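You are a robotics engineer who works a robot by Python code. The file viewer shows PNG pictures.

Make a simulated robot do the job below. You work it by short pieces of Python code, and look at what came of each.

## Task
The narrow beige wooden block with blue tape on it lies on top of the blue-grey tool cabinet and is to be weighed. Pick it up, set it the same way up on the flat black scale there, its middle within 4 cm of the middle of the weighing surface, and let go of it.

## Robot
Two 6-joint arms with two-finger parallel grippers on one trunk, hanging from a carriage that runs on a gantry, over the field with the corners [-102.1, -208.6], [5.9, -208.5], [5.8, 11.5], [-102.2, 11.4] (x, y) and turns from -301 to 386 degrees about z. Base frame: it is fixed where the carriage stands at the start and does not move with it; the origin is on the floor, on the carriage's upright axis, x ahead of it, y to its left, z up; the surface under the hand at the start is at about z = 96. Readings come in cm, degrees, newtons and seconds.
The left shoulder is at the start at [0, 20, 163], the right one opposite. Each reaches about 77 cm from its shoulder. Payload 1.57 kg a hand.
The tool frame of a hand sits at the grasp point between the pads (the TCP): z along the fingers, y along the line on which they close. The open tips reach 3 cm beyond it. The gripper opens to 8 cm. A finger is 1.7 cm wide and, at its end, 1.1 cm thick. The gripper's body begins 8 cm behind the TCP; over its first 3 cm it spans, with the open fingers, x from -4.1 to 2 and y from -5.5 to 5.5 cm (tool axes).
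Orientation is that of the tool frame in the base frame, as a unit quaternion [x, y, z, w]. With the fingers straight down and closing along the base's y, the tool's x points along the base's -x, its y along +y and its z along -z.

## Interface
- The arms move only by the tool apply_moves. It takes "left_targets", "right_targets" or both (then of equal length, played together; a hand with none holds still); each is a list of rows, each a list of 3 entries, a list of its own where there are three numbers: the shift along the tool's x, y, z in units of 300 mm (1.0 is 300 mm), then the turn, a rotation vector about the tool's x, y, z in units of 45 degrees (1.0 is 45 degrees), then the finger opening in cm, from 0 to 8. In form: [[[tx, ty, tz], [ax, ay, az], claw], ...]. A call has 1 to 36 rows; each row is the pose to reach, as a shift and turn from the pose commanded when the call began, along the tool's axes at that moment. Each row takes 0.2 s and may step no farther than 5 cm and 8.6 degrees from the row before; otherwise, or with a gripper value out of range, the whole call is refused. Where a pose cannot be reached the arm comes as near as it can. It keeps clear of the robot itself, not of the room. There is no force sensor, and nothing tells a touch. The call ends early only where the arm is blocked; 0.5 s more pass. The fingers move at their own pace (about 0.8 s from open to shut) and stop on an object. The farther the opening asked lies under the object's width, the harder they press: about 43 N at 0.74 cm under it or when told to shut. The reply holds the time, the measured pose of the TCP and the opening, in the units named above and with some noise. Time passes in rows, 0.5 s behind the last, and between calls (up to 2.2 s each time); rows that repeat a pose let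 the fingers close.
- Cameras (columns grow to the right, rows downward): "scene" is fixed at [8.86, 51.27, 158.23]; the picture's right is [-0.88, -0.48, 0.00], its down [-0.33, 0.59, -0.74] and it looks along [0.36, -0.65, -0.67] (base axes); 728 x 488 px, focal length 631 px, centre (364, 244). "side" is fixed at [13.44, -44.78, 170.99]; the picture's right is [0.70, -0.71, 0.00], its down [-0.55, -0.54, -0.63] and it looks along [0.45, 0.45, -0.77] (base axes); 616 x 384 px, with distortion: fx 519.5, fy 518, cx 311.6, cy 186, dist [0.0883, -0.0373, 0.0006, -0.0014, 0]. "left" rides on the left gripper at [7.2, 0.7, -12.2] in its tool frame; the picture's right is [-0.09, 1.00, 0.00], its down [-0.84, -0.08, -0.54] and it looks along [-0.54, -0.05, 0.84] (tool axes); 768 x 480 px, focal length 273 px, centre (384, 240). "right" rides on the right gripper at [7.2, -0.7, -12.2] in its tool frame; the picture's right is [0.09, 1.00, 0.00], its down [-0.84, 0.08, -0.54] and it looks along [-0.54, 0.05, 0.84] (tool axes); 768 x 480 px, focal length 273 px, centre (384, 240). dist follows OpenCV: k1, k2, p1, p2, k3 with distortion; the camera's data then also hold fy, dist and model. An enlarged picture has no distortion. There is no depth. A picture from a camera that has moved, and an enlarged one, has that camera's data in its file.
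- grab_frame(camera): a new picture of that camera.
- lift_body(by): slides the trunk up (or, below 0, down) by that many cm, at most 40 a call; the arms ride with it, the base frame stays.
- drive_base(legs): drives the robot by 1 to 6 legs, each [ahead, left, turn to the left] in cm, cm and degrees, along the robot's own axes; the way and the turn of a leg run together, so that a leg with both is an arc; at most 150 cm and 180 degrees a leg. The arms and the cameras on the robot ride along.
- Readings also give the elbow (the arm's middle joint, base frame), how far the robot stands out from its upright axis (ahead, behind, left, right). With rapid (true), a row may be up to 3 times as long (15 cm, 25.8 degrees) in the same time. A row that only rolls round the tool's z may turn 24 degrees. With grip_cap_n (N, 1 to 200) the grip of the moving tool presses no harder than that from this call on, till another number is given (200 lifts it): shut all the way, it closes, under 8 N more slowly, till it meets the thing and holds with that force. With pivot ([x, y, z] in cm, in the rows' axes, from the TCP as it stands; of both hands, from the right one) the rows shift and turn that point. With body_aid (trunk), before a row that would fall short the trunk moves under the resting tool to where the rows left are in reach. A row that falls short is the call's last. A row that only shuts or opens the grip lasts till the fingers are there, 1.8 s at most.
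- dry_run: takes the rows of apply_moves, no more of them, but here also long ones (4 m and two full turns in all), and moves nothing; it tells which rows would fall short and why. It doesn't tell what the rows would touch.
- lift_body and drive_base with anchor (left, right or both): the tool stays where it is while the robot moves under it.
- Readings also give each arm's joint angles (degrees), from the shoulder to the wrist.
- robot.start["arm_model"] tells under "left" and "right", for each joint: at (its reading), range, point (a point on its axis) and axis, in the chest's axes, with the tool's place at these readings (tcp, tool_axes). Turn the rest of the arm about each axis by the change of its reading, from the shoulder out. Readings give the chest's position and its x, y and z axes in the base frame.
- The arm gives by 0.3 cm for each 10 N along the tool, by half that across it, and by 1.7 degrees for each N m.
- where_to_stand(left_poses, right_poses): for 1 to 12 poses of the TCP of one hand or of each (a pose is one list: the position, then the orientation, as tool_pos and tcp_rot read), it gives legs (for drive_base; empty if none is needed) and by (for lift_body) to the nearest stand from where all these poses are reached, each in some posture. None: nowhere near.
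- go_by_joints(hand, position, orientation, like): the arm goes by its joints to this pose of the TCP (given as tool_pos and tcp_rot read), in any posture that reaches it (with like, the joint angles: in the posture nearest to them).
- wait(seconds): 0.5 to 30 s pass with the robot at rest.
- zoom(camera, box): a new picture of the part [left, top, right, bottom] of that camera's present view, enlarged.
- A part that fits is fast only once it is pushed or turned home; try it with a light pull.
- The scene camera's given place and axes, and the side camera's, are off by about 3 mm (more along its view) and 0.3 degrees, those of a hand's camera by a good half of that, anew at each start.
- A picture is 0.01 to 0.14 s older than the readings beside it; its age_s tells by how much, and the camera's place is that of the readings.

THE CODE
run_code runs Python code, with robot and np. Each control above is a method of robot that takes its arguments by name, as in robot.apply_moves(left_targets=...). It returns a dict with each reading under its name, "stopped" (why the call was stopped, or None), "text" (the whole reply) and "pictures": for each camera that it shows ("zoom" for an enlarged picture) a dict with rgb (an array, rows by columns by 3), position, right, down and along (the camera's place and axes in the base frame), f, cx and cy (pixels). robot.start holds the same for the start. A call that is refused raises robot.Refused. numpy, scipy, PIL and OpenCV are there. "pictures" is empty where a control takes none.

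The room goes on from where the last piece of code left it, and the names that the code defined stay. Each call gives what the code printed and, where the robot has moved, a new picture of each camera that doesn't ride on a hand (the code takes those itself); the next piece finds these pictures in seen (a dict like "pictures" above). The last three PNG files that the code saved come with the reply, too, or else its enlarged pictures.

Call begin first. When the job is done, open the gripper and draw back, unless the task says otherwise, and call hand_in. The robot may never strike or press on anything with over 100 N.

Request:
begin()

```text
The code runs in /workdir/runs/start0.
time: 0.0
left_tool_pos: [22.87, 19.91, 100.07]
left_tcp_rot: [0.0, 0.969, -0.001, 0.247]
left_opening: 8.0
left_joint angles: [0.0, -20.2, 0.0, 83.2, 0.0, -34.4, 0.0]
left_elbow: [-6.97, 19.78, 133.2]
right_tool_pos: [35.69, -17.36, 100.08]
right_tcp_rot: [0.0, 1.0, 0.0, 0.0]
right_opening: 7.99
right_joint angles: [-4.1, 31.0, 0.0, 24.0, 0.0, -55.0, 4.1]
right_elbow: [18.18, -18.46, 138.77]
trunk travel left (down, up): [-62.9, 0.7]
robot x, y, heading: [-0.1, -0.12, -0.0]
stands out: [39.8, 13.3, 26.3, 26.7]
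chest position: [0.06, 0.06, 162.94]
chest axes: [[1.0, 0.0, 0.0], [0.0, 1.0, 0.0], [0.0, 0.0, 1.0]]
at 0 s; pictures: scene, side
```

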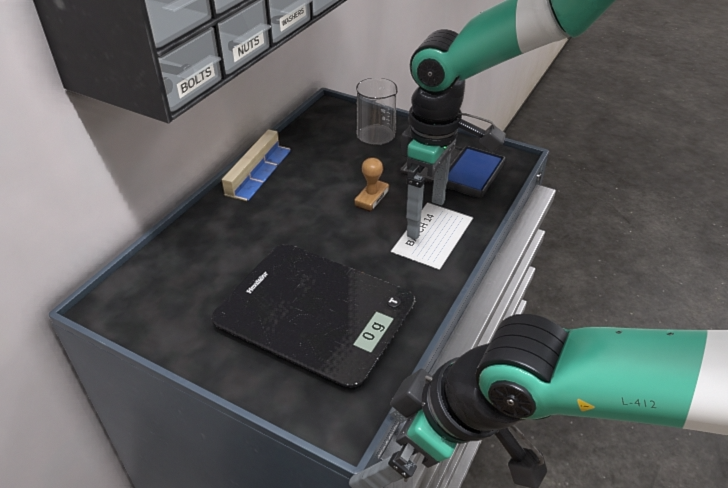

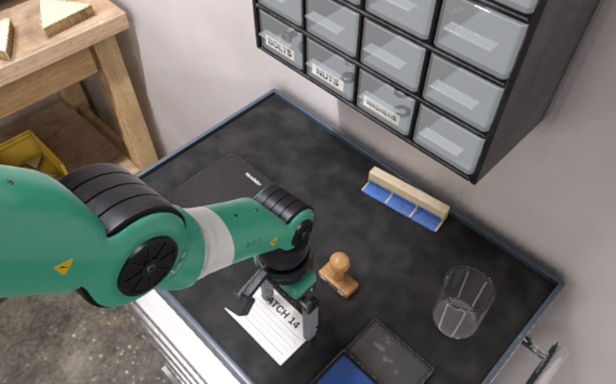

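```python
from PIL import Image
import json
print(robot.start.keys())
print(robot.start['arm_model'])
z1=robot.zoom(camera='scene',box=[200,110,320,215])
z2=robot.zoom(camera='side',box=[345,150,470,245])
def save(p,name):
    Image.fromarray(p['rgb']).save(name)
print(z1['text'])
save(z1['pictures']['zoom'],'z1.png');save(z2['pictures']['zoom'],'z2.png')
r=robot.grab_frame(camera='right');save(r['pictures']['right'],'r.png')
for k,p in [('z1',z1['pictures']['zoom']),('z2',z2['pictures']['zoom']),('r',r['pictures']['right'])]:
    print(k,{a:(b if a!='rgb' else b.shape) for a,b in p.items()})
```

```text
dict_keys(['stopped', 'text', 'time', 'left_tool_pos', 'left_tcp_rot', 'left_opening', 'left_joint angles', 'left_elbow', 'right_tool_pos', 'right_tcp_rot', 'right_opening', 'right_joint angles', 'right_elbow', 'trunk travel left (down, up)', 'robot x, y, heading', 'stands out', 'chest position', 'chest axes', 'pictures', 'arm_model'])
{'left': {'at': [0.0, -20.16, 0.0, 83.16, 0.0, -34.36, -0.01], 'range': [[-107.0, 107.0], [-66.0, 124.0], [0.0, 0.0], [2.0, 147.0], [-164.0, 164.0], [-55.0, 115.0], [-172.0, 172.0]], 'point': [[0.0, 19.96, 9.52], [0.0, 19.96, 0.0], [-3.13, 19.96, -8.53], [-7.3, 19.96, -29.58], [-2.11, 19.96, -35.98], [12.13, 19.96, -43.23], [15.49, 19.96, -49.38]], 'axis': [[0.0, 0.0, 1.0], [0.0001, -1.0, 0.0], [0.0, 0.0, 0.0], [0.0001, -1.0, 0.0], [-0.8911, 0.0, 0.4539], [0.0001, -1.0, 0.0], [-0.4794, 0.0, 0.8776]], 'slides': [False, False, False, False, False, False, False], 'tcp': [22.92, 19.96, -62.98], 'tool_axes': [[-0.8776, 0.0, -0.4794], [0.0, 1.0, 0.0], [0.4794, 0.0, -0.8776]]}, 'right': {'at': [-4.13, 31.03, 0.0, 23.98, 0.0, -55.0, 4.13], 'range': [[-107.0, 107.0], [-66.0, 124.0], [0.0, 0.0], [2.0, 147.0], [-164.0, 164.0], [-55.0, 115.0], [-172.0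, 172.0]], 'point': [[0.0, -19.96, 9.52], [0.0, -19.96, 0.0], [4.67, -19.62, -7.79], [18.43, -18.63, -24.23], [22.66, -18.32, -31.28], [35.73, -17.38, -40.45], [35.73, -17.38, -47.45]], 'axis': [[0.0, 0.0, -1.0], [0.072, -0.9974, 0.0], [0.0, 0.0, 0.0], [0.072, -0.9974, 0.0], [0.8171, 0.059, -0.5735], [0.0721, -0.9974, 0.0], [0.0001, 0.0, -1.0]], 'slides': [False, False, False, False, False, False, False], 'tcp': [35.73, -17.38, -62.95], 'tool_axes': [[-1.0, 0.0, -0.0001], [0.0, 1.0, 0.0], [0.0001, 0.0, -1.0]]}}
4.65 times; it has an f, cx and cy of its own
z1 {'position': array([  8.86,  51.27, 158.23]), 'right': array([-0.8755, -0.4831,  0.    ]), 'down': array([-0.3259,  0.5906, -0.7383]), 'along': array([ 0.3567, -0.6464, -0.6745]), 'f': 2933.7, 'cx': 847.4, 'cy': 622.8, 'age_s': 0.017, 'rgb': (488, 728, 3)}
z2 {'position': array([ 13.44, -44.78, 170.99]), 'right': array([ 0.703 , -0.7112,  0.    ]), 'down': array([-0.5497, -0.5434, -0.6345]), 'along': array([ 0.4512,  0.446 , -0.773 ]), 'f': 2102.5, 'cx': -77.9, 'cy': 145.8, 'age_s': 0.029, 'rgb': (385, 616, 3)}
r {'position': array([ 28.56, -17.96, 112.23]), 'right': array([-0.0918,  0.9957,  0.    ]), 'down': array([0.836 , 0.077 , 0.5433]), 'along': array([ 0.541 ,  0.0499, -0.8395]), 'f': 273.1, 'cx': 384.0, 'cy': 240.0, 'age_s': 0.025, 'rgb': (480, 768, 3)}
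at 0 s; pictures: z1.png, z2.png, r.png
```

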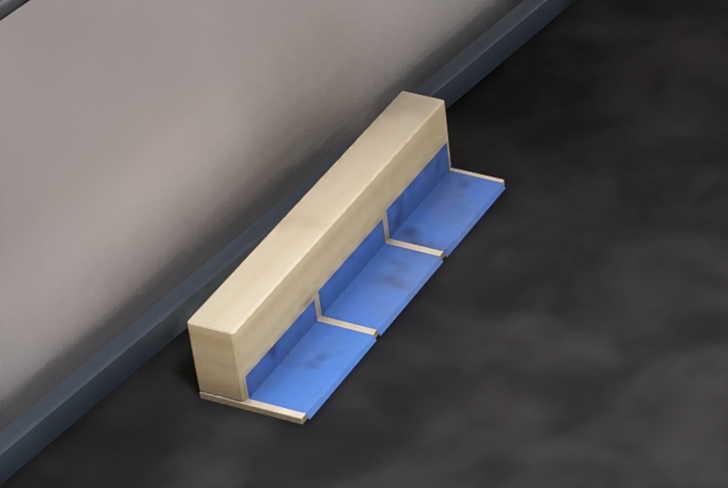

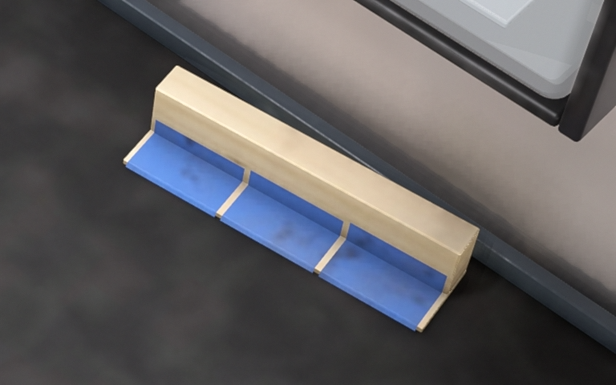

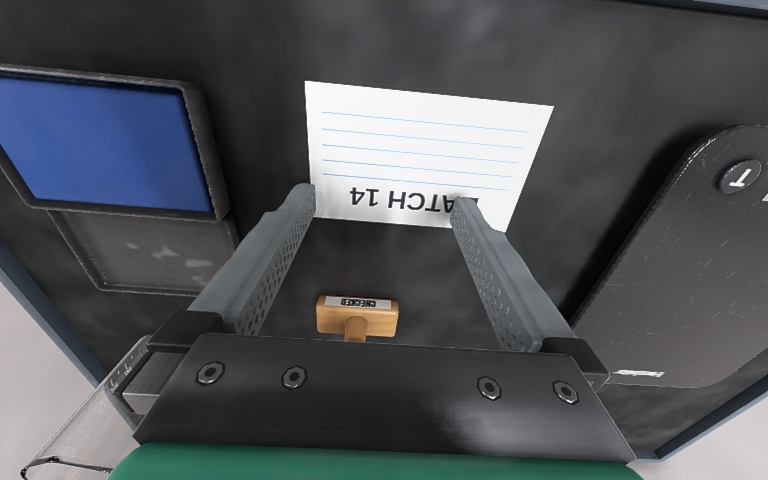

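```python
import cv2
from scipy.spatial.transform import Rotation as Rot
np.set_printoptions(precision=2,suppress=True)
def ray(p,uv):
    u,v=uv
    if 'dist' in p and p['dist'] is not None:
        K=np.array([[p['f'],0,p['cx']],[0,p.get('fy',p['f']),p['cy']],[0,0,1.]])
        x,y=cv2.undistortPoints(np.array([[[u,v]]],float),K,np.array(p['dist'],float))[0,0]
    else:
        x=(u-p['cx'])/p['f'];y=(v-p['cy'])/p['f']
    d=np.array(p['along'])+x*np.array(p['right'])+y*np.array(p['down'])
    return np.array(p['position'],float),d/np.linalg.norm(d)
def tri(*obs):
    A=np.zeros((3,3));b=np.zeros(3);rs=[ray(p,uv) for p,uv in obs]
    for o,d in rs:
        M=np.eye(3)-np.outer(d,d);A+=M;b+=M@o
    X=np.linalg.solve(A,b)
    return X,[round(float(np.linalg.norm(np.cross(X-o,d))),2) for o,d in rs]
def onz(p,uv,z):
    o,d=ray(p,uv);return o+d*(z-o[2])/d[2]
def proj(p,X):
    v=np.array(X,float)-p['position']
    x=v@p['right']/(v@p['along']);y=v@p['down']/(v@p['along'])
    if 'dist' in p and p['dist'] is not None:
        k=p['dist'];r2=x*x+y*y;s=1+k[0]*r2+k[1]*r2*r2+k[4]*r2**3
        x,y=x*s+2*k[2]*x*y+k[3]*(r2+2*x*x),y*s+k[2]*(r2+2*y*y)+2*k[3]*x*y
    return np.array([p['cx']+p['f']*x,p['cy']+p.get('fy',p['f'])*y])
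Z1=z1['pictures']['zoom'];Z2=z2['pictures']['zoom']
for n,a,b in [('top +y back',(188,322),(177,66)),('top +y front',(232,334),(156,89)),('top -y front',(444,100),(461,254)),('top -y back',(403,91),(479,229)),('foot +y front',(305,414),(124,160)),('foot -y front',(504,181),(419,329)),('inner +y',(246,401),(153,129)),('inner -y',(451,168),(445,291))]:
    print(n,*tri((Z1,a),(Z2,b)))
S=robot.start['pictures']['scene'];D=robot.start['pictures']['side']
print({a:b for a,b in D.items() if a!='rgb'})
for n,a,b in [('cab +y back',(51,316),(275,90)),('cab -y back',(323,88),(564,284)),('rack +y front bottom',(168,122),(258,47)),('stamp top',(372,165),(339,261))]:
    print(n,*tri((S,a),(D,b)))
for nm,cam,box in [('a','scene',[190,220,440,400]),('b','side',[130,130,300,240]),('c','scene',[0,0,360,240])]:
    z=robot.zoom(camera=cam,box=box)['pictures']['zoom'];globals()['Z'+nm]=z;save(z,nm+'.png')
```

```text
top +y back [67.13 -8.12 98.8 ] [0.02, 0.02]
top +y front [65.43 -8.33 98.77] [0.01, 0.01]
top -y front [ 67.41 -23.68  98.86] [0.02, 0.02]
top -y back [ 69.09 -23.44  98.85] [0.0, 0.0]
foot +y front [63.11 -8.7  95.99] [0.02, 0.02]
foot -y front [ 65.1  -23.86  95.87] [0.02, 0.02]
inner +y [65.46 -8.41 95.9 ] [0.07, 0.07]
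inner -y [ 67.36 -23.53  95.99] [0.07, 0.07]
{'position': array([ 13.44, -44.78, 170.99]), 'right': array([ 0.7 , -0.71,  0.  ]), 'down': array([-0.55, -0.54, -0.63]), 'along': array([ 0.45,  0.45, -0.77]), 'f': 519.5, 'cx': 311.6, 'cy': 186.0, 'fy': 518.0, 'dist': array([ 0.09, -0.04,  0.  , -0.  ,  0.  ]), 'model': 'radial', 'age_s': 0.029}
cab +y back [70.91 23.38 95.94] [0.12, 0.12]
cab -y back [ 70.84 -44.27  96.42] [0.07, 0.07]
rack +y front bottom [ 56.33   9.36 121.73] [0.0, 0.0]
stamp top [ 45.96 -18.54 102.28] [0.03, 0.03]
at 0 s; pictures: a.png, b.png, c.png
```

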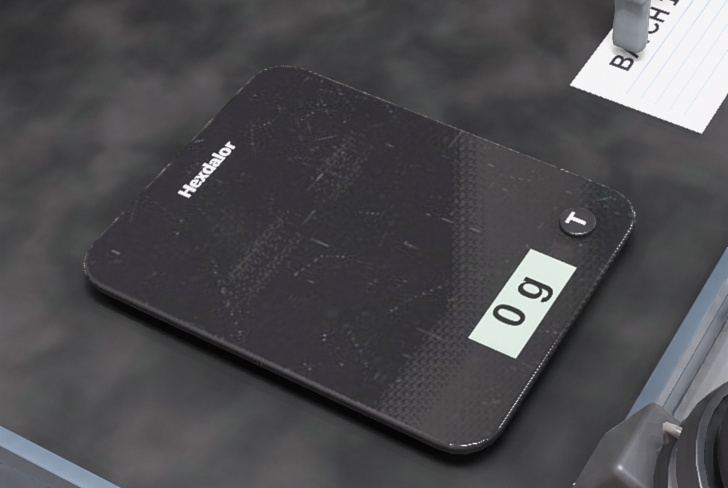

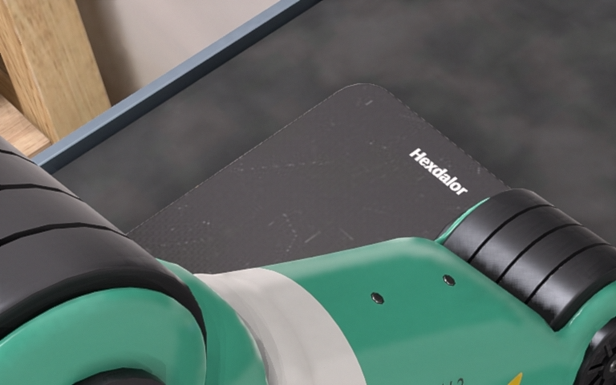

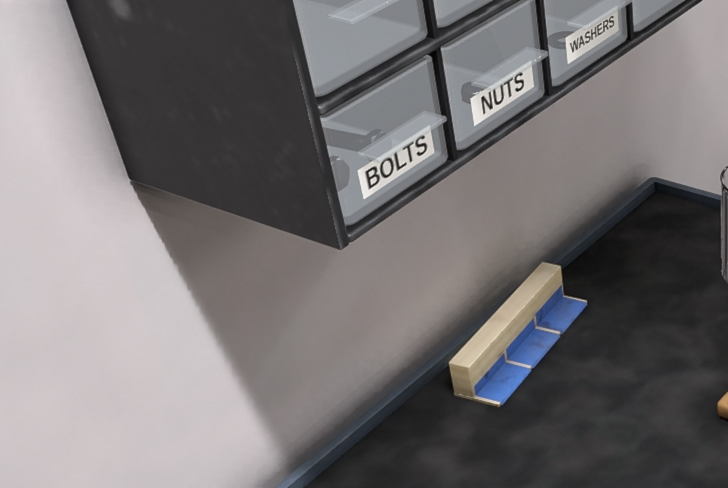

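```python
print('label H',*tri((Za,(184,194)),(Zb,(413,153))))
print('label r',*tri((Za,(232,144)),(Zb,(465,193))))
def onplane(p,uv,ax,val):
    o,d=ray(p,uv);return o+d*(val-o[ax])/d[ax]
print('rack corner',onplane(Zc,(342,248),2,121.7),'back',onplane(Zc,(131,181),2,121.7),onplane(Zc,(131,181),1,9.36))
print('rack -y front',onplane(D,(474,184),2,121.7),'back',onplane(D,(545,118),2,121.7))
print('cab front', onz(S,(357,478),96.3),onz(S,(549,151),96.3))
for z in (97,97.5):
    print([onz(Za,uv,z) for uv in [(272,55),(72,272),(477,462),(645,203),(577,221)]])
print('beaker top',*tri((S,(377,88)),(D,(469,287))))
print('beaker bottom',*tri((S,(376,134)),(D,(455,318))))
for nm,cam,box in [('a','side',[420,60,616,330]),('b','scene',[20,240,200,400]),('c','scene',[250,50,420,170])]:
    z=robot.zoom(camera=cam,box=box)['pictures']['zoom'];globals()['Y'+nm]=z;save(z,nm+'.png')
```

```text
label H [49.9   8.47 97.39] [0.02, 0.02]
label r [49.97  4.44 97.31] [0.08, 0.08]
rack corner [ 56.16   9.37 121.7 ] back [ 71.85   9.7  121.7 ] [ 72.36   9.36 121.4 ]
rack -y front [ 56.4  -30.24 121.7 ] back [ 72.9 -30.4 121.7]
cab front [24.9 23.7 96.3] [ 25.07 -44.52  96.3 ]
[array([52.14, -2.31, 97.  ]), array([51.72, 14.79, 97.  ]), array([29.95, 14.79, 97.  ]), array([30.1 , -2.17, 97.  ]), array([32.47,  0.48, 97.  ])]
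[array([51.78, -1.87, 97.5 ]), array([51.37, 15.09, 97.5 ]), array([29.77, 15.09, 97.5 ]), array([29.93, -1.74, 97.5 ]), array([32.27,  0.9 , 97.5 ])]
beaker top [ 54.24 -35.41 105.12] [0.1, 0.1]
beaker bottom [ 54.21 -35.51  95.76] [0.06, 0.06]
at 0 s; pictures: a.png, b.png, c.png
```

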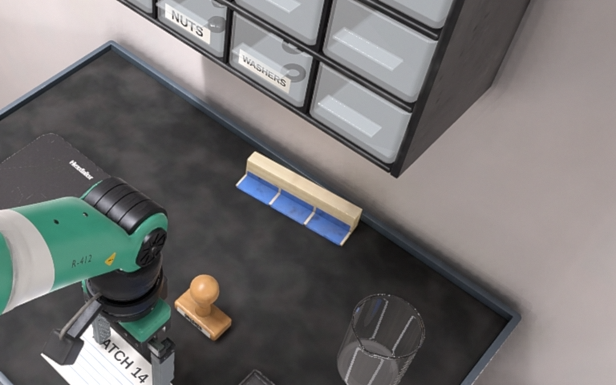

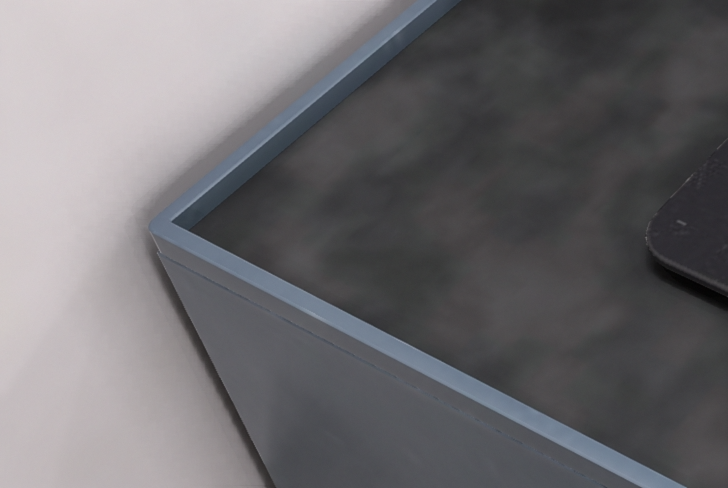

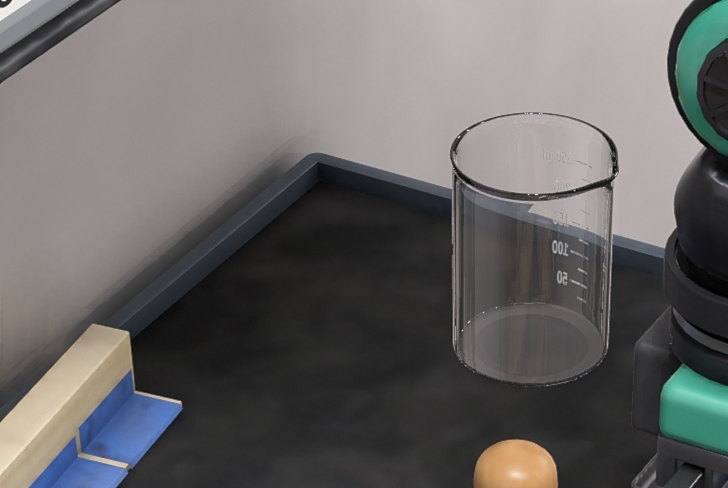

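```python
from scipy.optimize import least_squares
AM=robot.start['arm_model']
def fk(hand,q,chest,head):
    m=AM[hand];R=np.eye(3);t=np.zeros(3);pts=[];axs=[]
    for i in range(7):
        p=np.array(m['point'][i]);a=np.array(m['axis'][i],float)
        pts.append(R@p+t);axs.append(R@a)
        if np.linalg.norm(a)<.5: continue
        Ri=Rot.from_rotvec(a/np.linalg.norm(a)*np.radians(q[i]-m['at'][i])).as_matrix()
        t=R@(p-Ri@p)+t;R=R@Ri
    H=Rot.from_euler('z',head,degrees=True).as_matrix()
    T=np.array(m['tool_axes']).T
    return H@(R@np.array(m['tcp'])+t)+chest,H@R@T,[H@p+chest for p in pts],[H@a for a in axs]
def ik(hand,P,Rm,chest,head,q0=None,n=12):
    m=AM[hand];idx=[0,1,3,4,5,6];lo=np.array([m['range'][i][0] for i in idx]);hi=np.array([m['range'][i][1] for i in idx])
    def full(x):
        q=np.zeros(7);q[idx]=x;return q
    def f(x):
        p,R,_,_=fk(hand,full(x),chest,head)
        return np.r_[p-P,20*Rot.from_matrix(R@Rm.T).as_rotvec()]
    sols=[];rng=np.random.default_rng(0)
    starts=[np.clip(np.array(q0)[idx],lo+.01,hi-.01)] if q0 is not None else [lo+(hi-lo)*rng.random(6) for _ in range(n)]
    for s in starts:
        r=least_squares(f,s,bounds=(lo,hi),max_nfev=60)
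        if r.cost<1e-3 and not any(np.abs(full(r.x)-s_).max()<1 for s_ in sols): sols.append(full(r.x))
    return sols
def Rlean(psi,th):
    psi=np.radians(psi);th=np.radians(th)
    u=np.array([np.sin(psi),-np.cos(psi),0]);up=np.array([0,0,1.])
    z=u*np.sin(th)-up*np.cos(th);x=u*np.cos(th)+up*np.sin(th)
    return np.c_[x,np.cross(z,x),z]
print(fk('left',AM['left']['at'],np.array([0,0,162.94]),0)[:2])
PSI=np.degrees(np.arctan2(1.97,15.33));print(PSI)
Rg=Rlean(PSI,55);Pg=np.array([67.1,-14.8,98.6])
for head,by,cz in [(-60,-10,134),(-60,0,134),(-60,10,134),(-75,0,134),(-75,10,134),(-50,0,132)]:
    ch=np.array([5,by,cz])
    for q in ik('left',Pg,Rg,ch,head):
        p,R,pts,ax=fk('left',q,ch,head)
        print(head,by,cz,q,'sh',pts[1],'el',pts[3],'wr',pts[5],'ax6',ax[5])
```

```text
(array([22.92, 19.96, 99.96]), array([[-0.88,  0.  ,  0.48],
       [ 0.  ,  1.  ,  0.  ],
       [-0.48,  0.  , -0.88]]))
7.3227299144251035
-60 -10 134 [  64.72   32.05    0.     69.43 -124.83   94.46  -79.09] sh [ 22.29  -0.02 134.  ] el [ 41.13   1.54 110.11] wr [ 64.75   3.48 111.51] ax6 [ 0.12  0.58 -0.8 ]
-60 0 134 [  51.3    32.86    0.     67.97 -127.58   83.45  -71.84] sh [ 22.29   9.98 134.  ] el [ 41.3    7.07 110.38] wr [ 64.75   3.48 111.51] ax6 [ 0.24  0.58 -0.78]
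-60 10 134 [  38.77   39.5     0.     55.58 -130.11   70.18  -68.44] sh [ 22.29  19.98 134.  ] el [ 42.65  12.07 112.76] wr [ 64.75   3.48 111.51] ax6 [ 0.3   0.58 -0.76]
-75 0 134 [  72.62   27.46    0.     77.51 -126.14   90.85  -72.24] sh [ 24.28   5.17 134.  ] el [ 41.2    4.47 108.67] wr [ 64.75   3.48 111.51] ax6 [ 0.23  0.58 -0.78]
-75 10 134 [  58.9    30.95    0.     71.4  -129.96   78.74  -66.05] sh [ 24.28  15.17 134.  ] el [ 42.    10.05 109.75] wr [ 64.75   3.48 111.51] ax6 [ 0.34  0.57 -0.75]
-50 0 132 [  38.13   39.13    0.     61.13 -128.36   80.63  -70.37] sh [ 20.29  12.83 132.  ] el [ 41.53   8.37 110.62] wr [ 64.75   3.48 111.51] ax6 [ 0.26  0.58 -0.77]
at 0 s; pictures: none, as the robot has not moved
```

```python
from scipy.spatial.transform import Slerp
st=dict(robot.start)
def upd(r):
    for k,v in r.items():
        if k not in('pictures',): st[k]=v
    if r.get('stopped'): print('STOPPED:',r['stopped'])
    return r
def pose(h): return np.array(st[h+'_tool_pos'],float),Rot.from_quat(st[h+'_tcp_rot']).as_matrix()
def rows_to(h,P,Rm=None,op=None,step=2.5,rstep=5,hold=0):
    p0,R0=pose(h)
    if Rm is None: Rm=R0
    if op is None: op=OP[h]
    d=R0.T@(np.array(P)-p0);rv=np.degrees(Rot.from_matrix(R0.T@Rm).as_rotvec())
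    n=int(max(1,np.ceil(np.linalg.norm(d)/step),np.ceil(np.linalg.norm(rv)/rstep)))
    rows=[[(d*k/n/30).tolist(),(rv*k/n/45).tolist(),float(op)] for k in range(1,n+1)]
    return rows+[rows[-1]]*hold
OP={'left':8.0,'right':8.0}
def move(h,P,Rm=None,op=None,step=2.5,rstep=5,hold=0,**kw):
    rows=rows_to(h,P,Rm,op,step,rstep,hold)
    if op is not None: OP[h]=op
    r=upd(robot.apply_moves(**{h+'_targets':rows},**kw))
    p,R=pose(h)
    print(h,'at',p,'err',p-np.array(P),'rot err',None if Rm is None else round(np.degrees(Rot.from_matrix(R.T@Rm).magnitude()),2),'open',st[h+'_opening'],'q',st[h+'_joint angles'])
    return r
def Rfwd(t): return Rot.from_euler('y',180-t,degrees=True).as_matrix()
print(Rfwd(28.6),pose('left')[1])
print(robot.dry_run(right_targets=rows_to('right',[30,-20,113],Rfwd(40)))['text'])
print(robot.dry_run(left_targets=rows_to('left',[28,20,113],Rfwd(45)))['text'])
```

```text
[[-0.88  0.    0.48]
 [ 0.    1.    0.  ]
 [-0.48  0.   -0.88]] [[-0.88  0.    0.48]
 [-0.    1.   -0.  ]
 [-0.48 -0.   -0.88]]
right hand would fall short: row 1, 2, 3, 4, 5, 6, 7, 8, 9 (row 1: joint 5 at its end (1 is at the shoulder); short by 1.6 cm and 4.0 degrees; another posture of the arm reaches the last pose; with body_aid the robot looks for a place from which the rows are in reach)
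every row is in reach
at 0 s; pictures: scene, side
```

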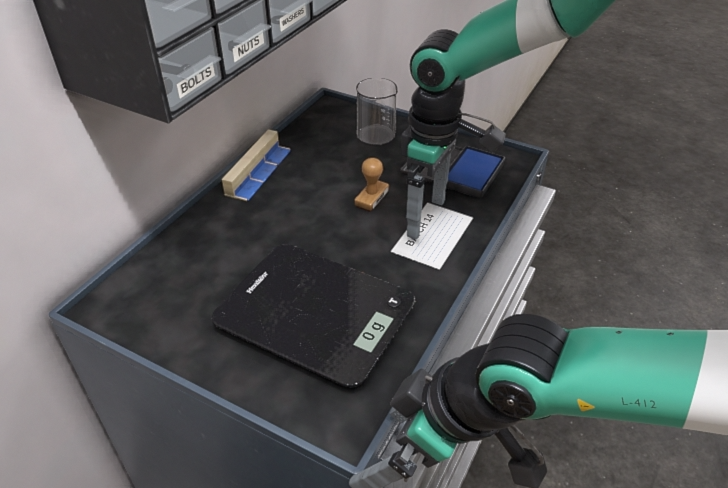

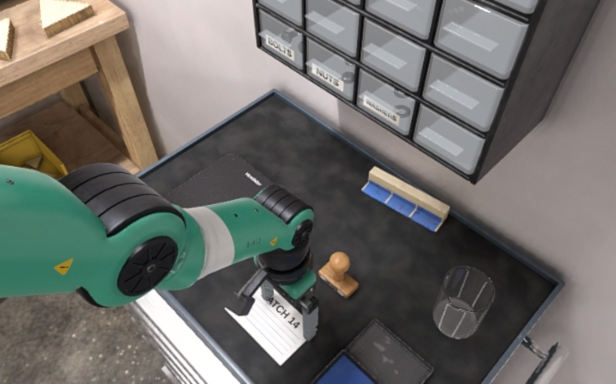

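```python
def chest(): 
    ax=np.array(st['chest axes']);return np.array(st['chest position'],float),float(st['robot x, y, heading'][2])
def rows_q(h,qs,op=None,step=3,rstep=6):
    if op is None: op=OP[h]
    c,hd=chest();q0=np.array(st[h+'_joint angles'],float)
    p0,R0,_,_=fk(h,q0,c,hd)
    dense=[]
    for qa,qb in zip([q0]+list(qs[:-1]),qs):
        for t in np.linspace(0,1,100)[1:]:
            q=np.array(qa)*(1-t)+np.array(qb)*t;dense.append(fk(h,q,c,hd)[:2])
    out=[];lp,lR=p0,R0
    for i,(p,R) in enumerate(dense):
        if np.linalg.norm(p-lp)>step or np.degrees(Rot.from_matrix(lR.T@R).magnitude())>rstep or i==len(dense)-1:
            out.append((p,R));lp,lR=p,R
    rows=[[(R0.T@(p-p0)/30).tolist(),(np.degrees(Rot.from_matrix(R0.T@R).as_rotvec())/45).tolist(),float(op)] for p,R in out]
    return rows,np.array([p for p,R in out])
rows,ps=rows_q('right',[[0,18,0,52,0,-53,0],[0,-18,0,108,0,-45,0]])
print(ps);print(robot.dry_run(right_targets=rows)['text'])
```

```text
[[ 37.6  -18.16 100.37]
 [ 39.12 -19.08 101.3 ]
 [ 39.99 -19.9  102.59]
 [ 39.03 -19.9  103.77]
 [ 37.67 -19.9  105.82]
 [ 36.13 -19.9  108.43]
 [ 34.64 -19.9  111.2 ]
 [ 33.3  -19.9  113.85]]
every row is in reach
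at 0 s; pictures: scene, side
```

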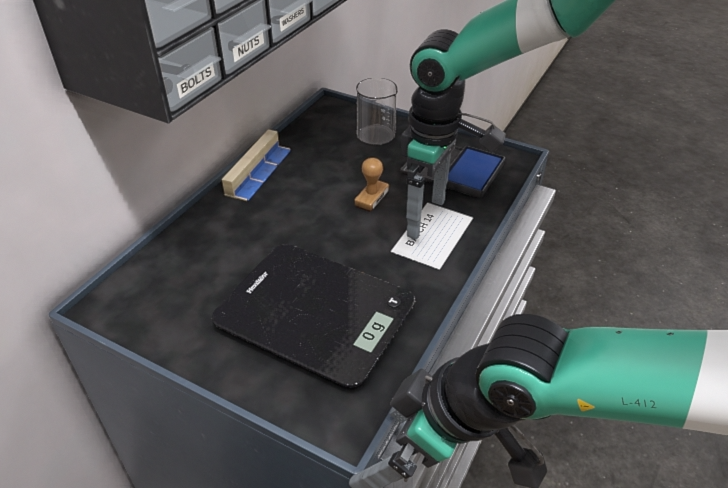

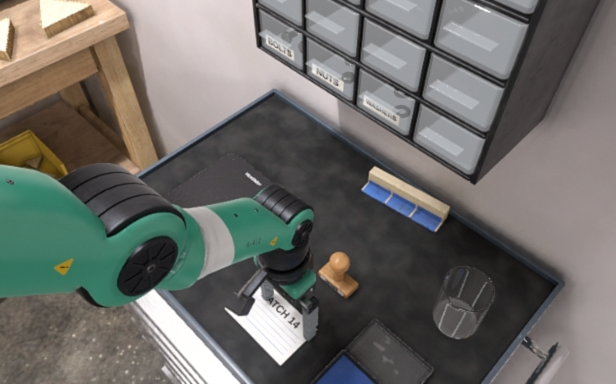

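```python
rows,ps=rows_q('right',[[-2,16,0,49,0,-54,2],[0,-22,0,112,0,-45,0]])
print(ps)
d=robot.dry_run(right_targets=rows)['text'];print(d)
if 'every row' in d:
    print(upd(robot.apply_moves(right_targets=rows))['text'])
    move('left',[28,20,113],Rfwd(45))
    for h in('left','right'):
        p=robot.grab_frame(camera=h)['pictures'][h];save(p,h+'.png')
```

```text
[[ 35.99 -18.06  99.44]
 [ 35.78 -18.7   99.86]
 [ 35.56 -18.94 101.05]
 [ 35.01 -19.17 102.98]
 [ 34.16 -19.41 105.65]
 [ 33.17 -19.61 108.62]
 [ 32.14 -19.78 111.67]
 [ 31.23 -19.9  114.35]]
every row is in reach
time: 2.2
left_tool_pos: [22.87, 19.9, 100.07]
left_tcp_rot: [0.0, 0.969, -0.001, 0.247]
left_opening: 8.0
left_joint angles: [0.0, -20.1, 0.0, 83.2, 0.0, -34.4, 0.0]
left_elbow: [-6.97, 19.78, 133.2]
right_tool_pos: [31.17, -19.68, 114.61]
right_tcp_rot: [0.0, 0.924, 0.0, 0.383]
right_opening: 7.99
right_joint angles: [-1.0, -22.0, 0.0, 112.5, -1.0, -45.4, 1.4]
right_elbow: [-8.2, -19.89, 133.55]
right joints allow a turn about the tool's z of: [170.0, -170.0]
trunk travel left (down, up): [-62.9, 0.7]
robot x, y, heading: [-0.1, -0.12, -0.0]
stands out: [33.9, 13.3, 26.3, 26.4]
chest position: [0.06, 0.06, 162.94]
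chest axes: [[1.0, 0.0, 0.0], [0.0, 1.0, 0.0], [0.0, 0.0, 1.0]]
left at [ 28.22  20.1  112.7 ] err [ 0.22  0.1  -0.3 ] rot err 0.32 open 8.0 q [0.4, -27.1, 0.0, 111.4, 0.0, -39.5, -0.5]
at 4 s; pictures: scene, side, left.png, right.png
```

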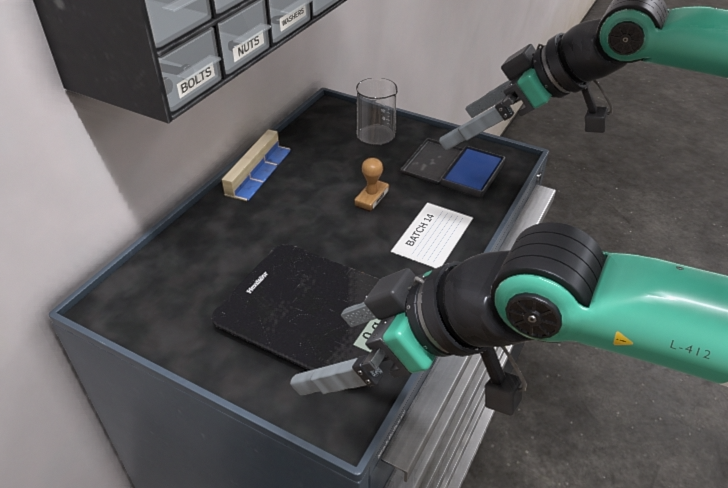

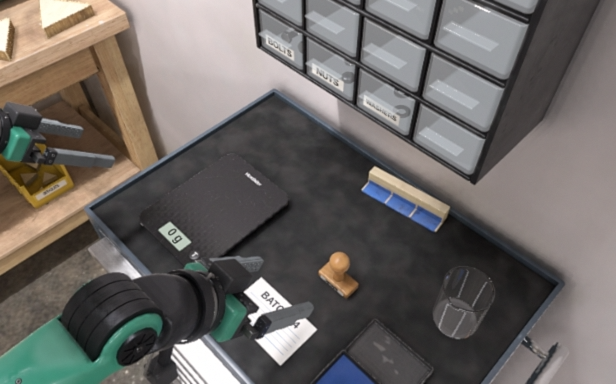

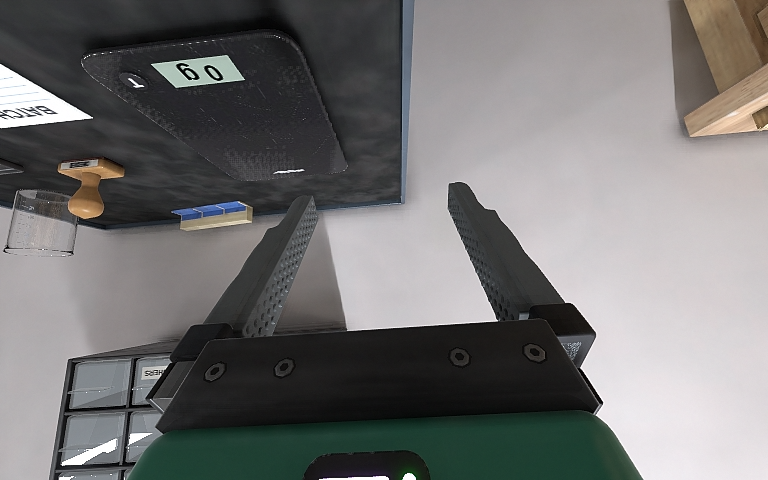

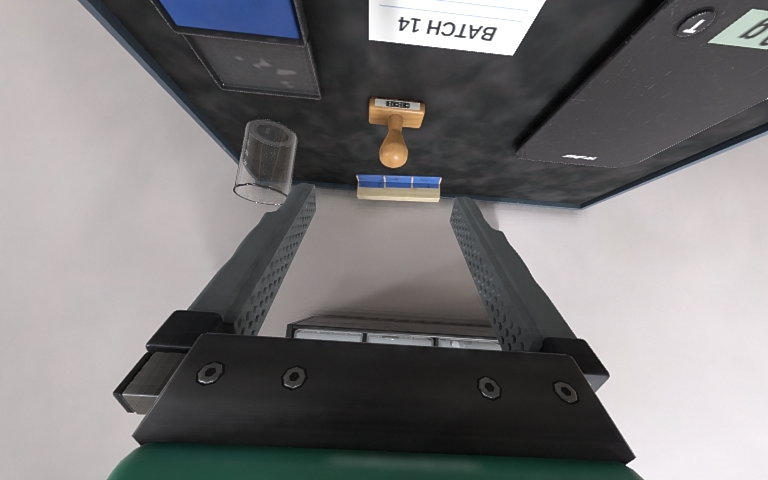

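```python
r=upd(robot.drive_base(legs=[[-20,0,0],[0,0,-60]]));print(r['text'])
p=robot.grab_frame(camera='right')['pictures']['right'];save(p,'right.png')
c,hd=chest();print(fk('left',st['left_joint angles'],c,hd)[0])
```

```text
time: 8.1
left_tool_pos: [11.27, -13.93, 112.92]
left_tcp_rot: [0.458, 0.802, -0.187, 0.333]
left_opening: 8.0
left_joint angles: [0.3, -27.2, 0.0, 111.6, 0.0, -39.5, -0.4]
left_elbow: [-8.46, 19.46, 134.38]
right_tool_pos: [-21.39, -36.9, 114.56]
right_tcp_rot: [0.458, 0.802, -0.19, 0.334]
right_opening: 7.99
right_joint angles: [-0.9, -22.0, 0.0, 112.4, -0.9, -45.2, 1.3]
right_elbow: [-42.08, -3.22, 133.56]
trunk travel left (down, up): [-62.9, 0.7]
robot x, y, heading: [-20.58, 0.33, -59.3]
stands out: [33.9, 16.2, 26.3, 26.4]
chest position: [-20.27, 0.06, 162.99]
chest axes: [[0.5083, -0.8612, 0.0], [0.8612, 0.5083, 0.0], [0.0, 0.0, 1.0]]
[ 11.36 -13.83 112.97]
at 8 s; pictures: scene, side, right.png
```

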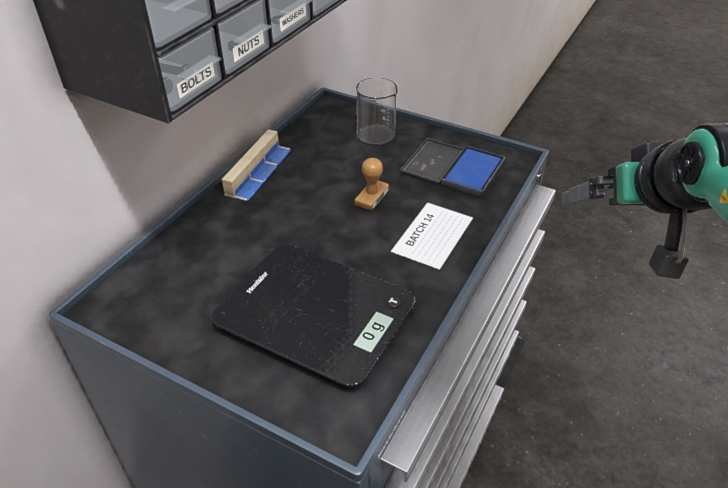

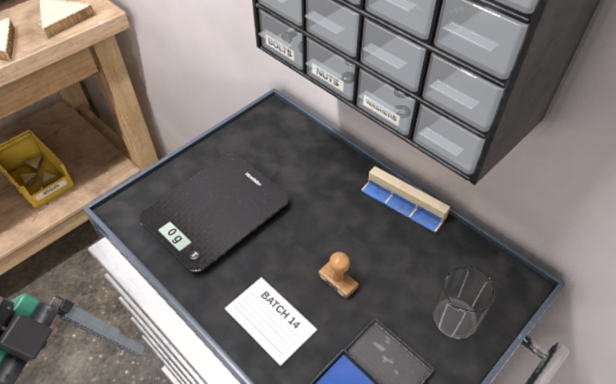

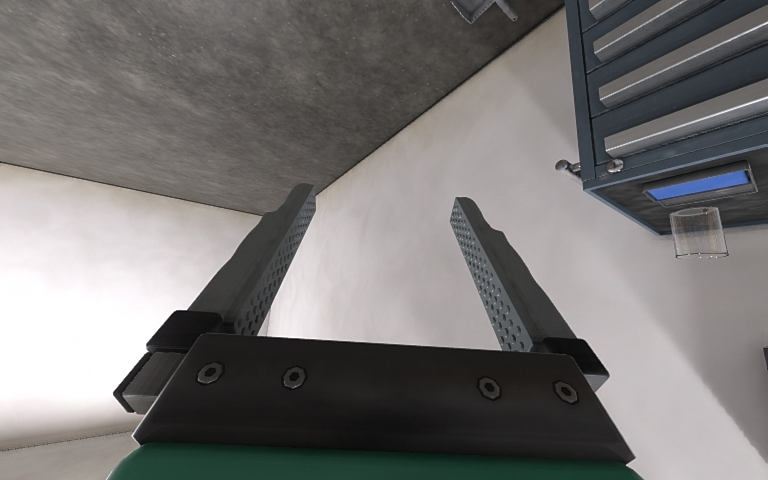

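```python
c,hd=chest()
q0=np.array(st['left_joint angles']);q1=np.array([52,0,0,100,-127,83,-72.])
for t in np.linspace(0,1,9):
    p,R,pts,_=fk('left',q0*(1-t)+q1*t,c,hd);print(round(t,2),p,'el',pts[3],'wr',pts[5],'cam',p+R@[7.2,.7,-12.2])
P1,R1,_,_=fk('left',q1,c,hd)
for nm,cam,box in [('a','scene',[190,220,440,400]),('b','side',[125,140,305,285])]:
    z=robot.zoom(camera=cam,box=box)['pictures']['zoom'];globals()['Z'+nm]=z;save(z,nm+'.png')
```

```text
0.0 [ 11.36 -13.83 112.97] el [ -8.71  19.57 134.53] wr [  3.18  -0.21 128.91] cam [  4.94  -1.69 116.53]
0.12 [ 19.58 -15.21 118.95] el [ -8.68  17.52 133.93] wr [  5.46  -0.93 129.1 ] cam [ 12.77  -2.77 119.02]
0.25 [ 24.65 -15.93 125.8 ] el [ -8.26  15.6  133.44] wr [  7.97  -1.26 129.4 ] cam [ 19.09  -3.05 123.76]
0.38 [ 26.69 -16.83 131.61] el [ -7.47  13.86 133.05] wr [ 10.65  -1.14 129.81] cam [ 23.05  -3.29 129.46]
0.5 [ 26.71 -18.14 134.86] el [ -6.35  12.37 132.77] wr [ 13.42  -0.55 130.33] cam [ 24.74  -4.1  134.55]
0.62 [ 26.06 -19.33 134.76] el [ -4.96  11.18 132.59] wr [ 16.2    0.54 130.96] cam [ 24.94  -5.51 137.71]
0.75 [ 25.75 -19.3  131.54] el [ -3.36  10.34 132.52] wr [ 18.91   2.14 131.7 ] cam [ 24.67  -6.89 138.31]
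0.88 [ 26.07 -16.89 126.31] el [ -1.61   9.88 132.56] wr [ 21.45   4.23 132.54] cam [ 24.66  -7.24 136.61]
1.0 [ 26.48 -11.52 120.73] el [  0.21   9.83 132.71] wr [ 23.75   6.81 133.49] cam [ 25.    -5.72 133.59]
at 8 s; pictures: a.png, b.png
```

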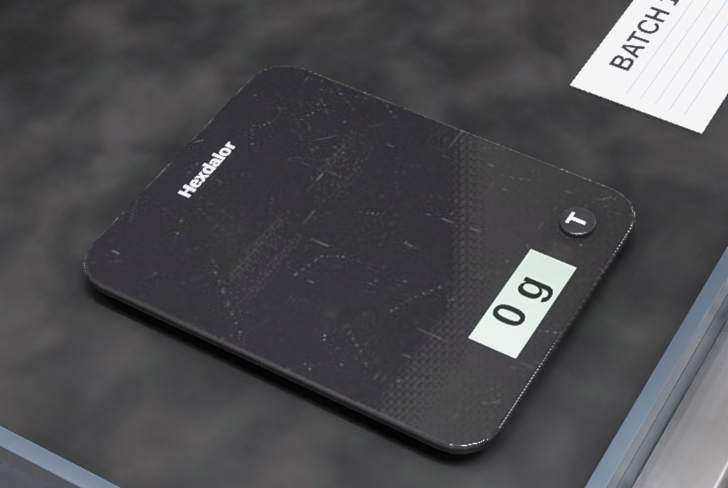

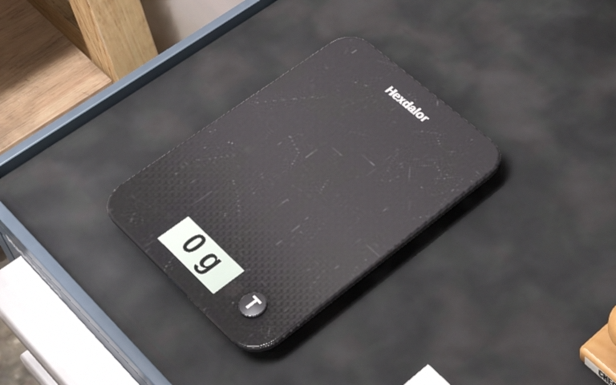

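```python
for a,b in [((469,338),(188,216)),((517,358),(158,238)),((577,267),(213,293)),((531,249),(245,270))]:
    print(*tri((Za,a),(Zb,b)))
print([onz(Zb,uv,97.35) for uv in [(352,27),(512,155),(259,361),(97,202)]])
r=upd(robot.go_by_joints(hand='left',position=P1.tolist(),orientation=Rot.from_matrix(R1).as_quat().tolist(),like=q1.tolist()));print(r['text'])
```

```text
[33.48  9.45 97.39] [0.12, 0.12]
[31.08  9.39 97.38] [0.13, 0.13]
[31.1   3.42 97.45] [0.1, 0.1]
[33.55  3.41 97.38] [0.12, 0.12]
[array([52.08, 14.96, 97.35]), array([52.04, -1.92, 97.35]), array([30.29, -2.41, 97.35]), array([30.07, 14.71, 97.35])]
time: 11.8
left_tool_pos: [26.61, -11.42, 120.7]
left_tcp_rot: [0.674, -0.574, 0.35, 0.307]
left_opening: 8.0
left_joint angles: [52.4, 0.3, 0.0, 99.8, -126.9, 83.5, -72.1]
left_elbow: [0.21, 9.95, 132.7]
right_tool_pos: [-21.35, -36.89, 114.56]
right_tcp_rot: [0.458, 0.802, -0.19, 0.333]
right_opening: 7.99
right_joint angles: [-1.0, -22.0, 0.0, 112.4, -1.0, -45.2, 1.4]
right_elbow: [-42.08, -3.22, 133.56]
trunk travel left (down, up): [-62.9, 0.7]
robot x, y, heading: [-20.58, 0.33, -59.2]
stands out: [38.3, 13.3, 47.0, 26.4]
chest position: [-20.27, 0.06, 162.99]
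chest axes: [[0.5092, -0.8606, 0.0], [0.8606, 0.5092, 0.0], [0.0, 0.0, 1.0]]
at 12 s; pictures: scene, side
```

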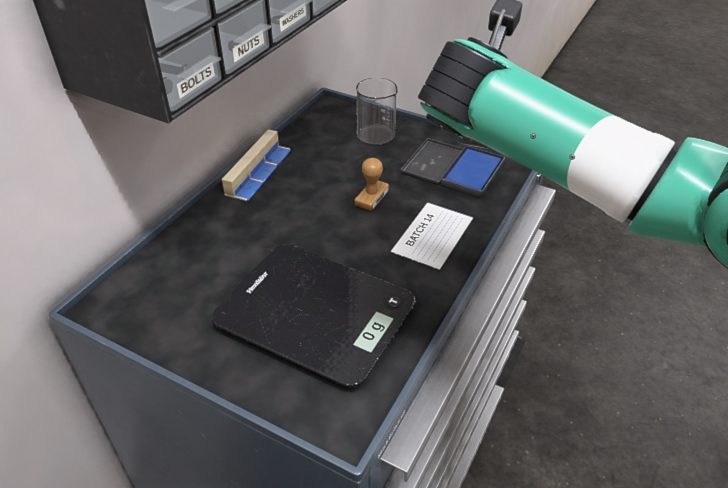

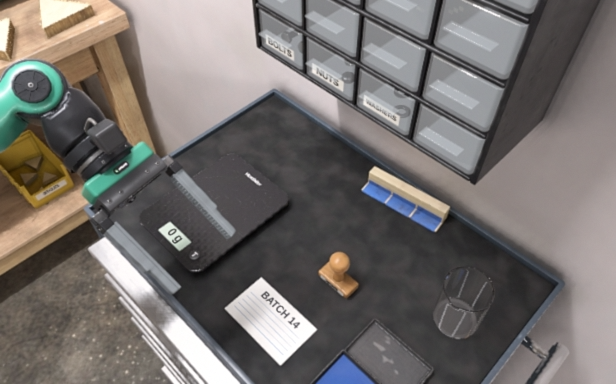

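```python
rows=rows_to('left',[40,-3,131],Rg,op=3.6)
d=robot.dry_run(left_targets=rows)['text'];print(d)
if 'every row' in d:
    move('left',[40,-3,131],Rg,op=3.6)
    r=upd(robot.lift_body(by=-24));print(r['text'])
    p=robot.grab_frame(camera='left')['pictures']['left'];save(p,'left.png')
```

```text
every row is in reach
left at [ 39.84  -3.26 130.96] err [-0.16 -0.26 -0.04] rot err 0.36 open 3.58 q [66.3, 29.3, 0.0, 82.4, -122.9, 101.7, -71.6]
time: 17.5
left_tool_pos: [39.82, -3.3, 107.07]
left_tcp_rot: [0.666, -0.584, 0.349, 0.306]
left_opening: 3.58
left_joint angles: [66.3, 29.4, 0.0, 82.4, -123.0, 101.7, -71.4]
left_elbow: [14.29, 12.3, 114.18]
right_tool_pos: [-21.39, -36.97, 90.63]
right_tcp_rot: [0.458, 0.802, -0.19, 0.333]
right_opening: 7.99
right_joint angles: [-1.0, -22.0, 0.0, 112.6, -1.0, -45.4, 1.5]
right_elbow: [-41.82, -2.74, 109.45]
trunk travel left (down, up): [-38.9, 24.7]
robot x, y, heading: [-20.58, 0.33, -59.2]
stands out: [37.3, 13.3, 62.9, 26.4]
chest position: [-20.34, 0.12, 138.96]
chest axes: [[0.5092, -0.8606, 0.0], [0.8606, 0.5092, 0.0], [0.0, 0.0, 1.0]]
at 17 s; pictures: scene, side, left.png
```

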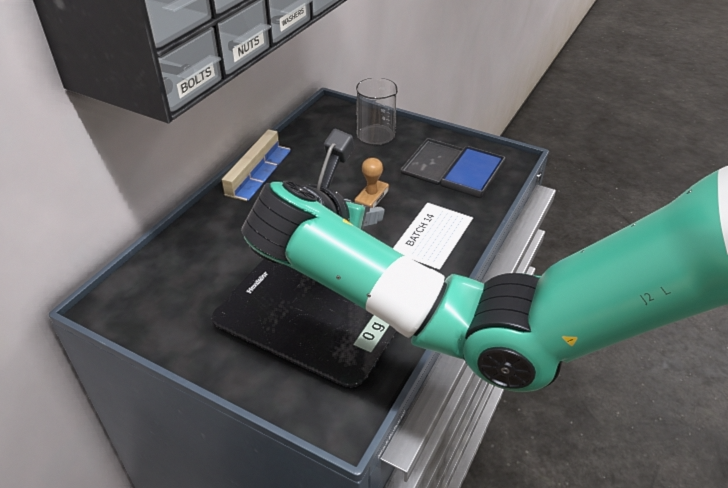

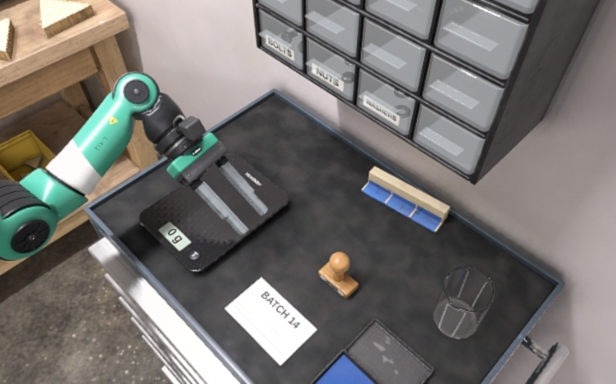

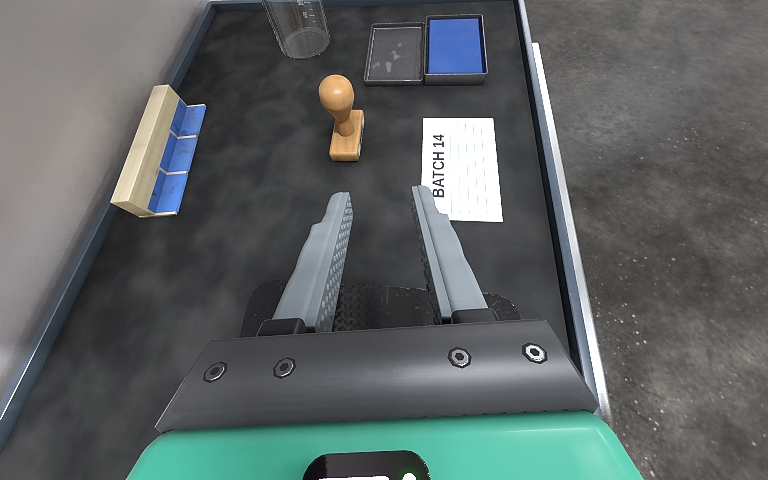

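```python
def drive_world(dx,dy,**kw):
    h=np.radians(st['robot x, y, heading'][2])
    r=upd(robot.drive_base(legs=[[float(dx*np.cos(h)+dy*np.sin(h)),float(-dx*np.sin(h)+dy*np.cos(h)),0]],**kw))
    print('base',st['robot x, y, heading'],'tcp',st['left_tool_pos'],'right',st['right_tool_pos']);return r
upd(robot.lift_body(by=-4));drive_world(12,0)
L1=robot.grab_frame(camera='left')['pictures']['left'];save(L1,'left.png')
for nm,cam,box in [('a','scene',[120,100,380,300]),('b','side',[130,20,370,210])]:
    z=robot.zoom(camera=cam,box=box)['pictures']['zoom'];globals()['W'+nm]=z;save(z,nm+'.png')
print(L1['position'])
```

```text
base [-8.34, -0.04, -59.6] tcp [51.73, -3.64, 103.11] right [-9.46, -37.26, 86.64]
[ 50.5    2.09 115.82]
at 20 s; pictures: scene, side, left.png, a.png, b.png
```

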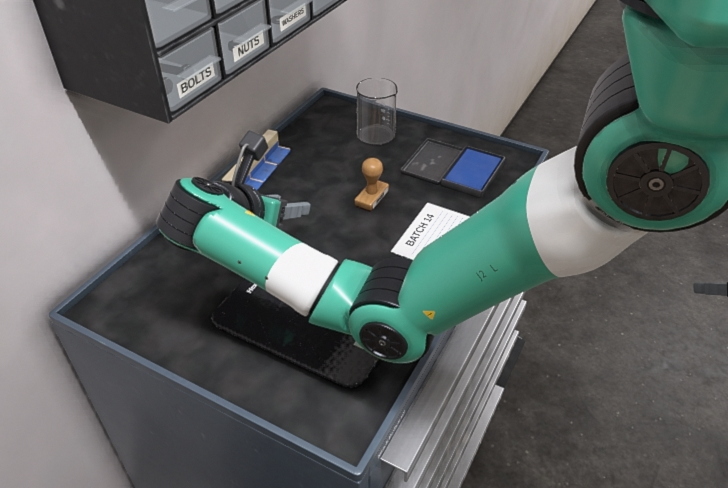

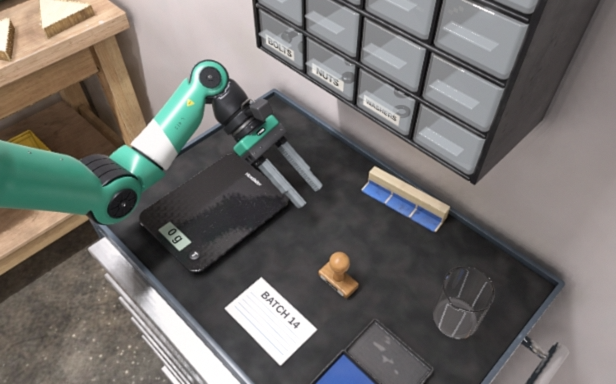

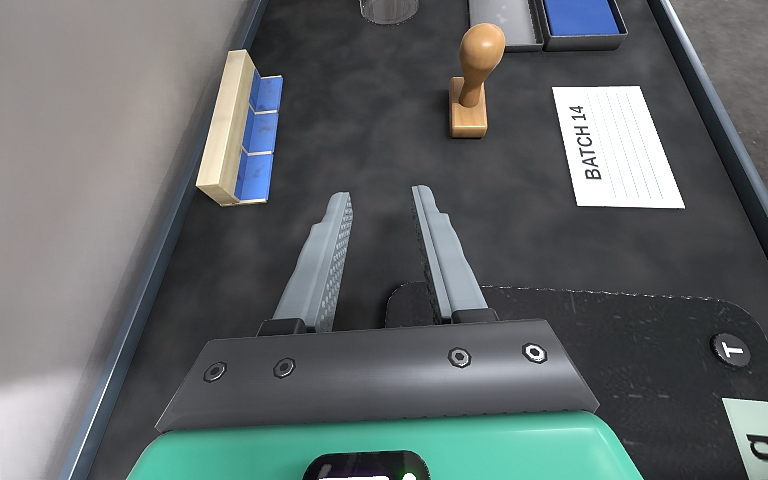

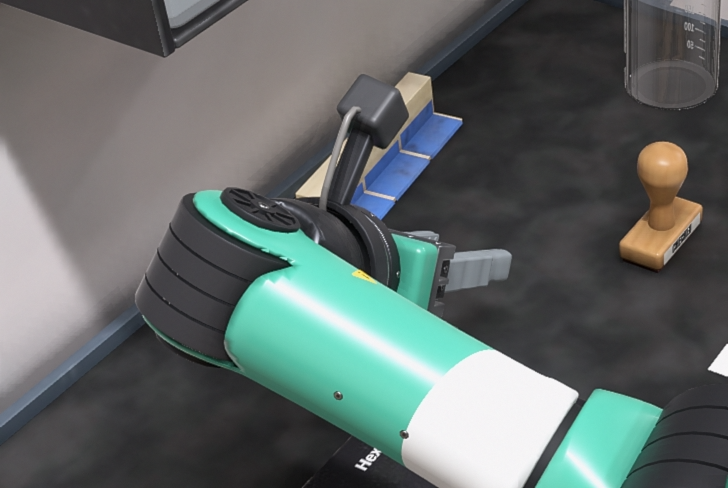

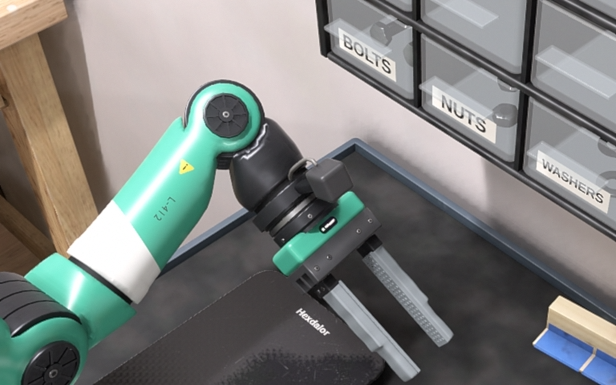

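```python
print('wrist cap',*tri((Wa,(264,205)),(Wb,(226,115))))
print('cam top',*tri((Wa,(372,95)),(Wb,(331,174))))
print('cable',*tri((Wa,(352,109)),(Wb,(305,162))))
c,hd=chest();p,R,pts,ax=fk('left',st['left_joint angles'],c,hd);print(p,pts[5],ax[5],pts[3])
LZ=robot.zoom(camera='left',box=[150,30,370,230])['pictures']['zoom'];save(LZ,'lz.png')
BP={'tb+':[67.13,-8.12,98.8],'tf+':[65.43,-8.33,98.77],'tf-':[67.41,-23.68,98.86],'tb-':[69.09,-23.44,98.85],'ff+':[63.11,-8.7,95.99],'ff-':[65.1,-23.86,95.87]}
for k,v in BP.items(): print(k,proj(LZ,v))
```

```text
wrist cap [ 48.78  12.63 118.25] [0.03, 0.03]
cam top [ 50.58   2.49 117.45] [0.01, 0.01]
cable [ 49.97   4.57 117.92] [0.18, 0.18]
[ 51.76  -3.69 103.03] [ 49.38  14.66 115.85] [ 0.24  0.58 -0.78] [ 26.42  11.97 110.43]
tb+ [234.39 388.85]
tf+ [286.12 385.15]
tf- [353.09  62.87]
tb- [313.23  67.97]
ff+ [398.35 420.21]
ff- [438.23 125.3 ]
at 20 s; pictures: lz.png
```

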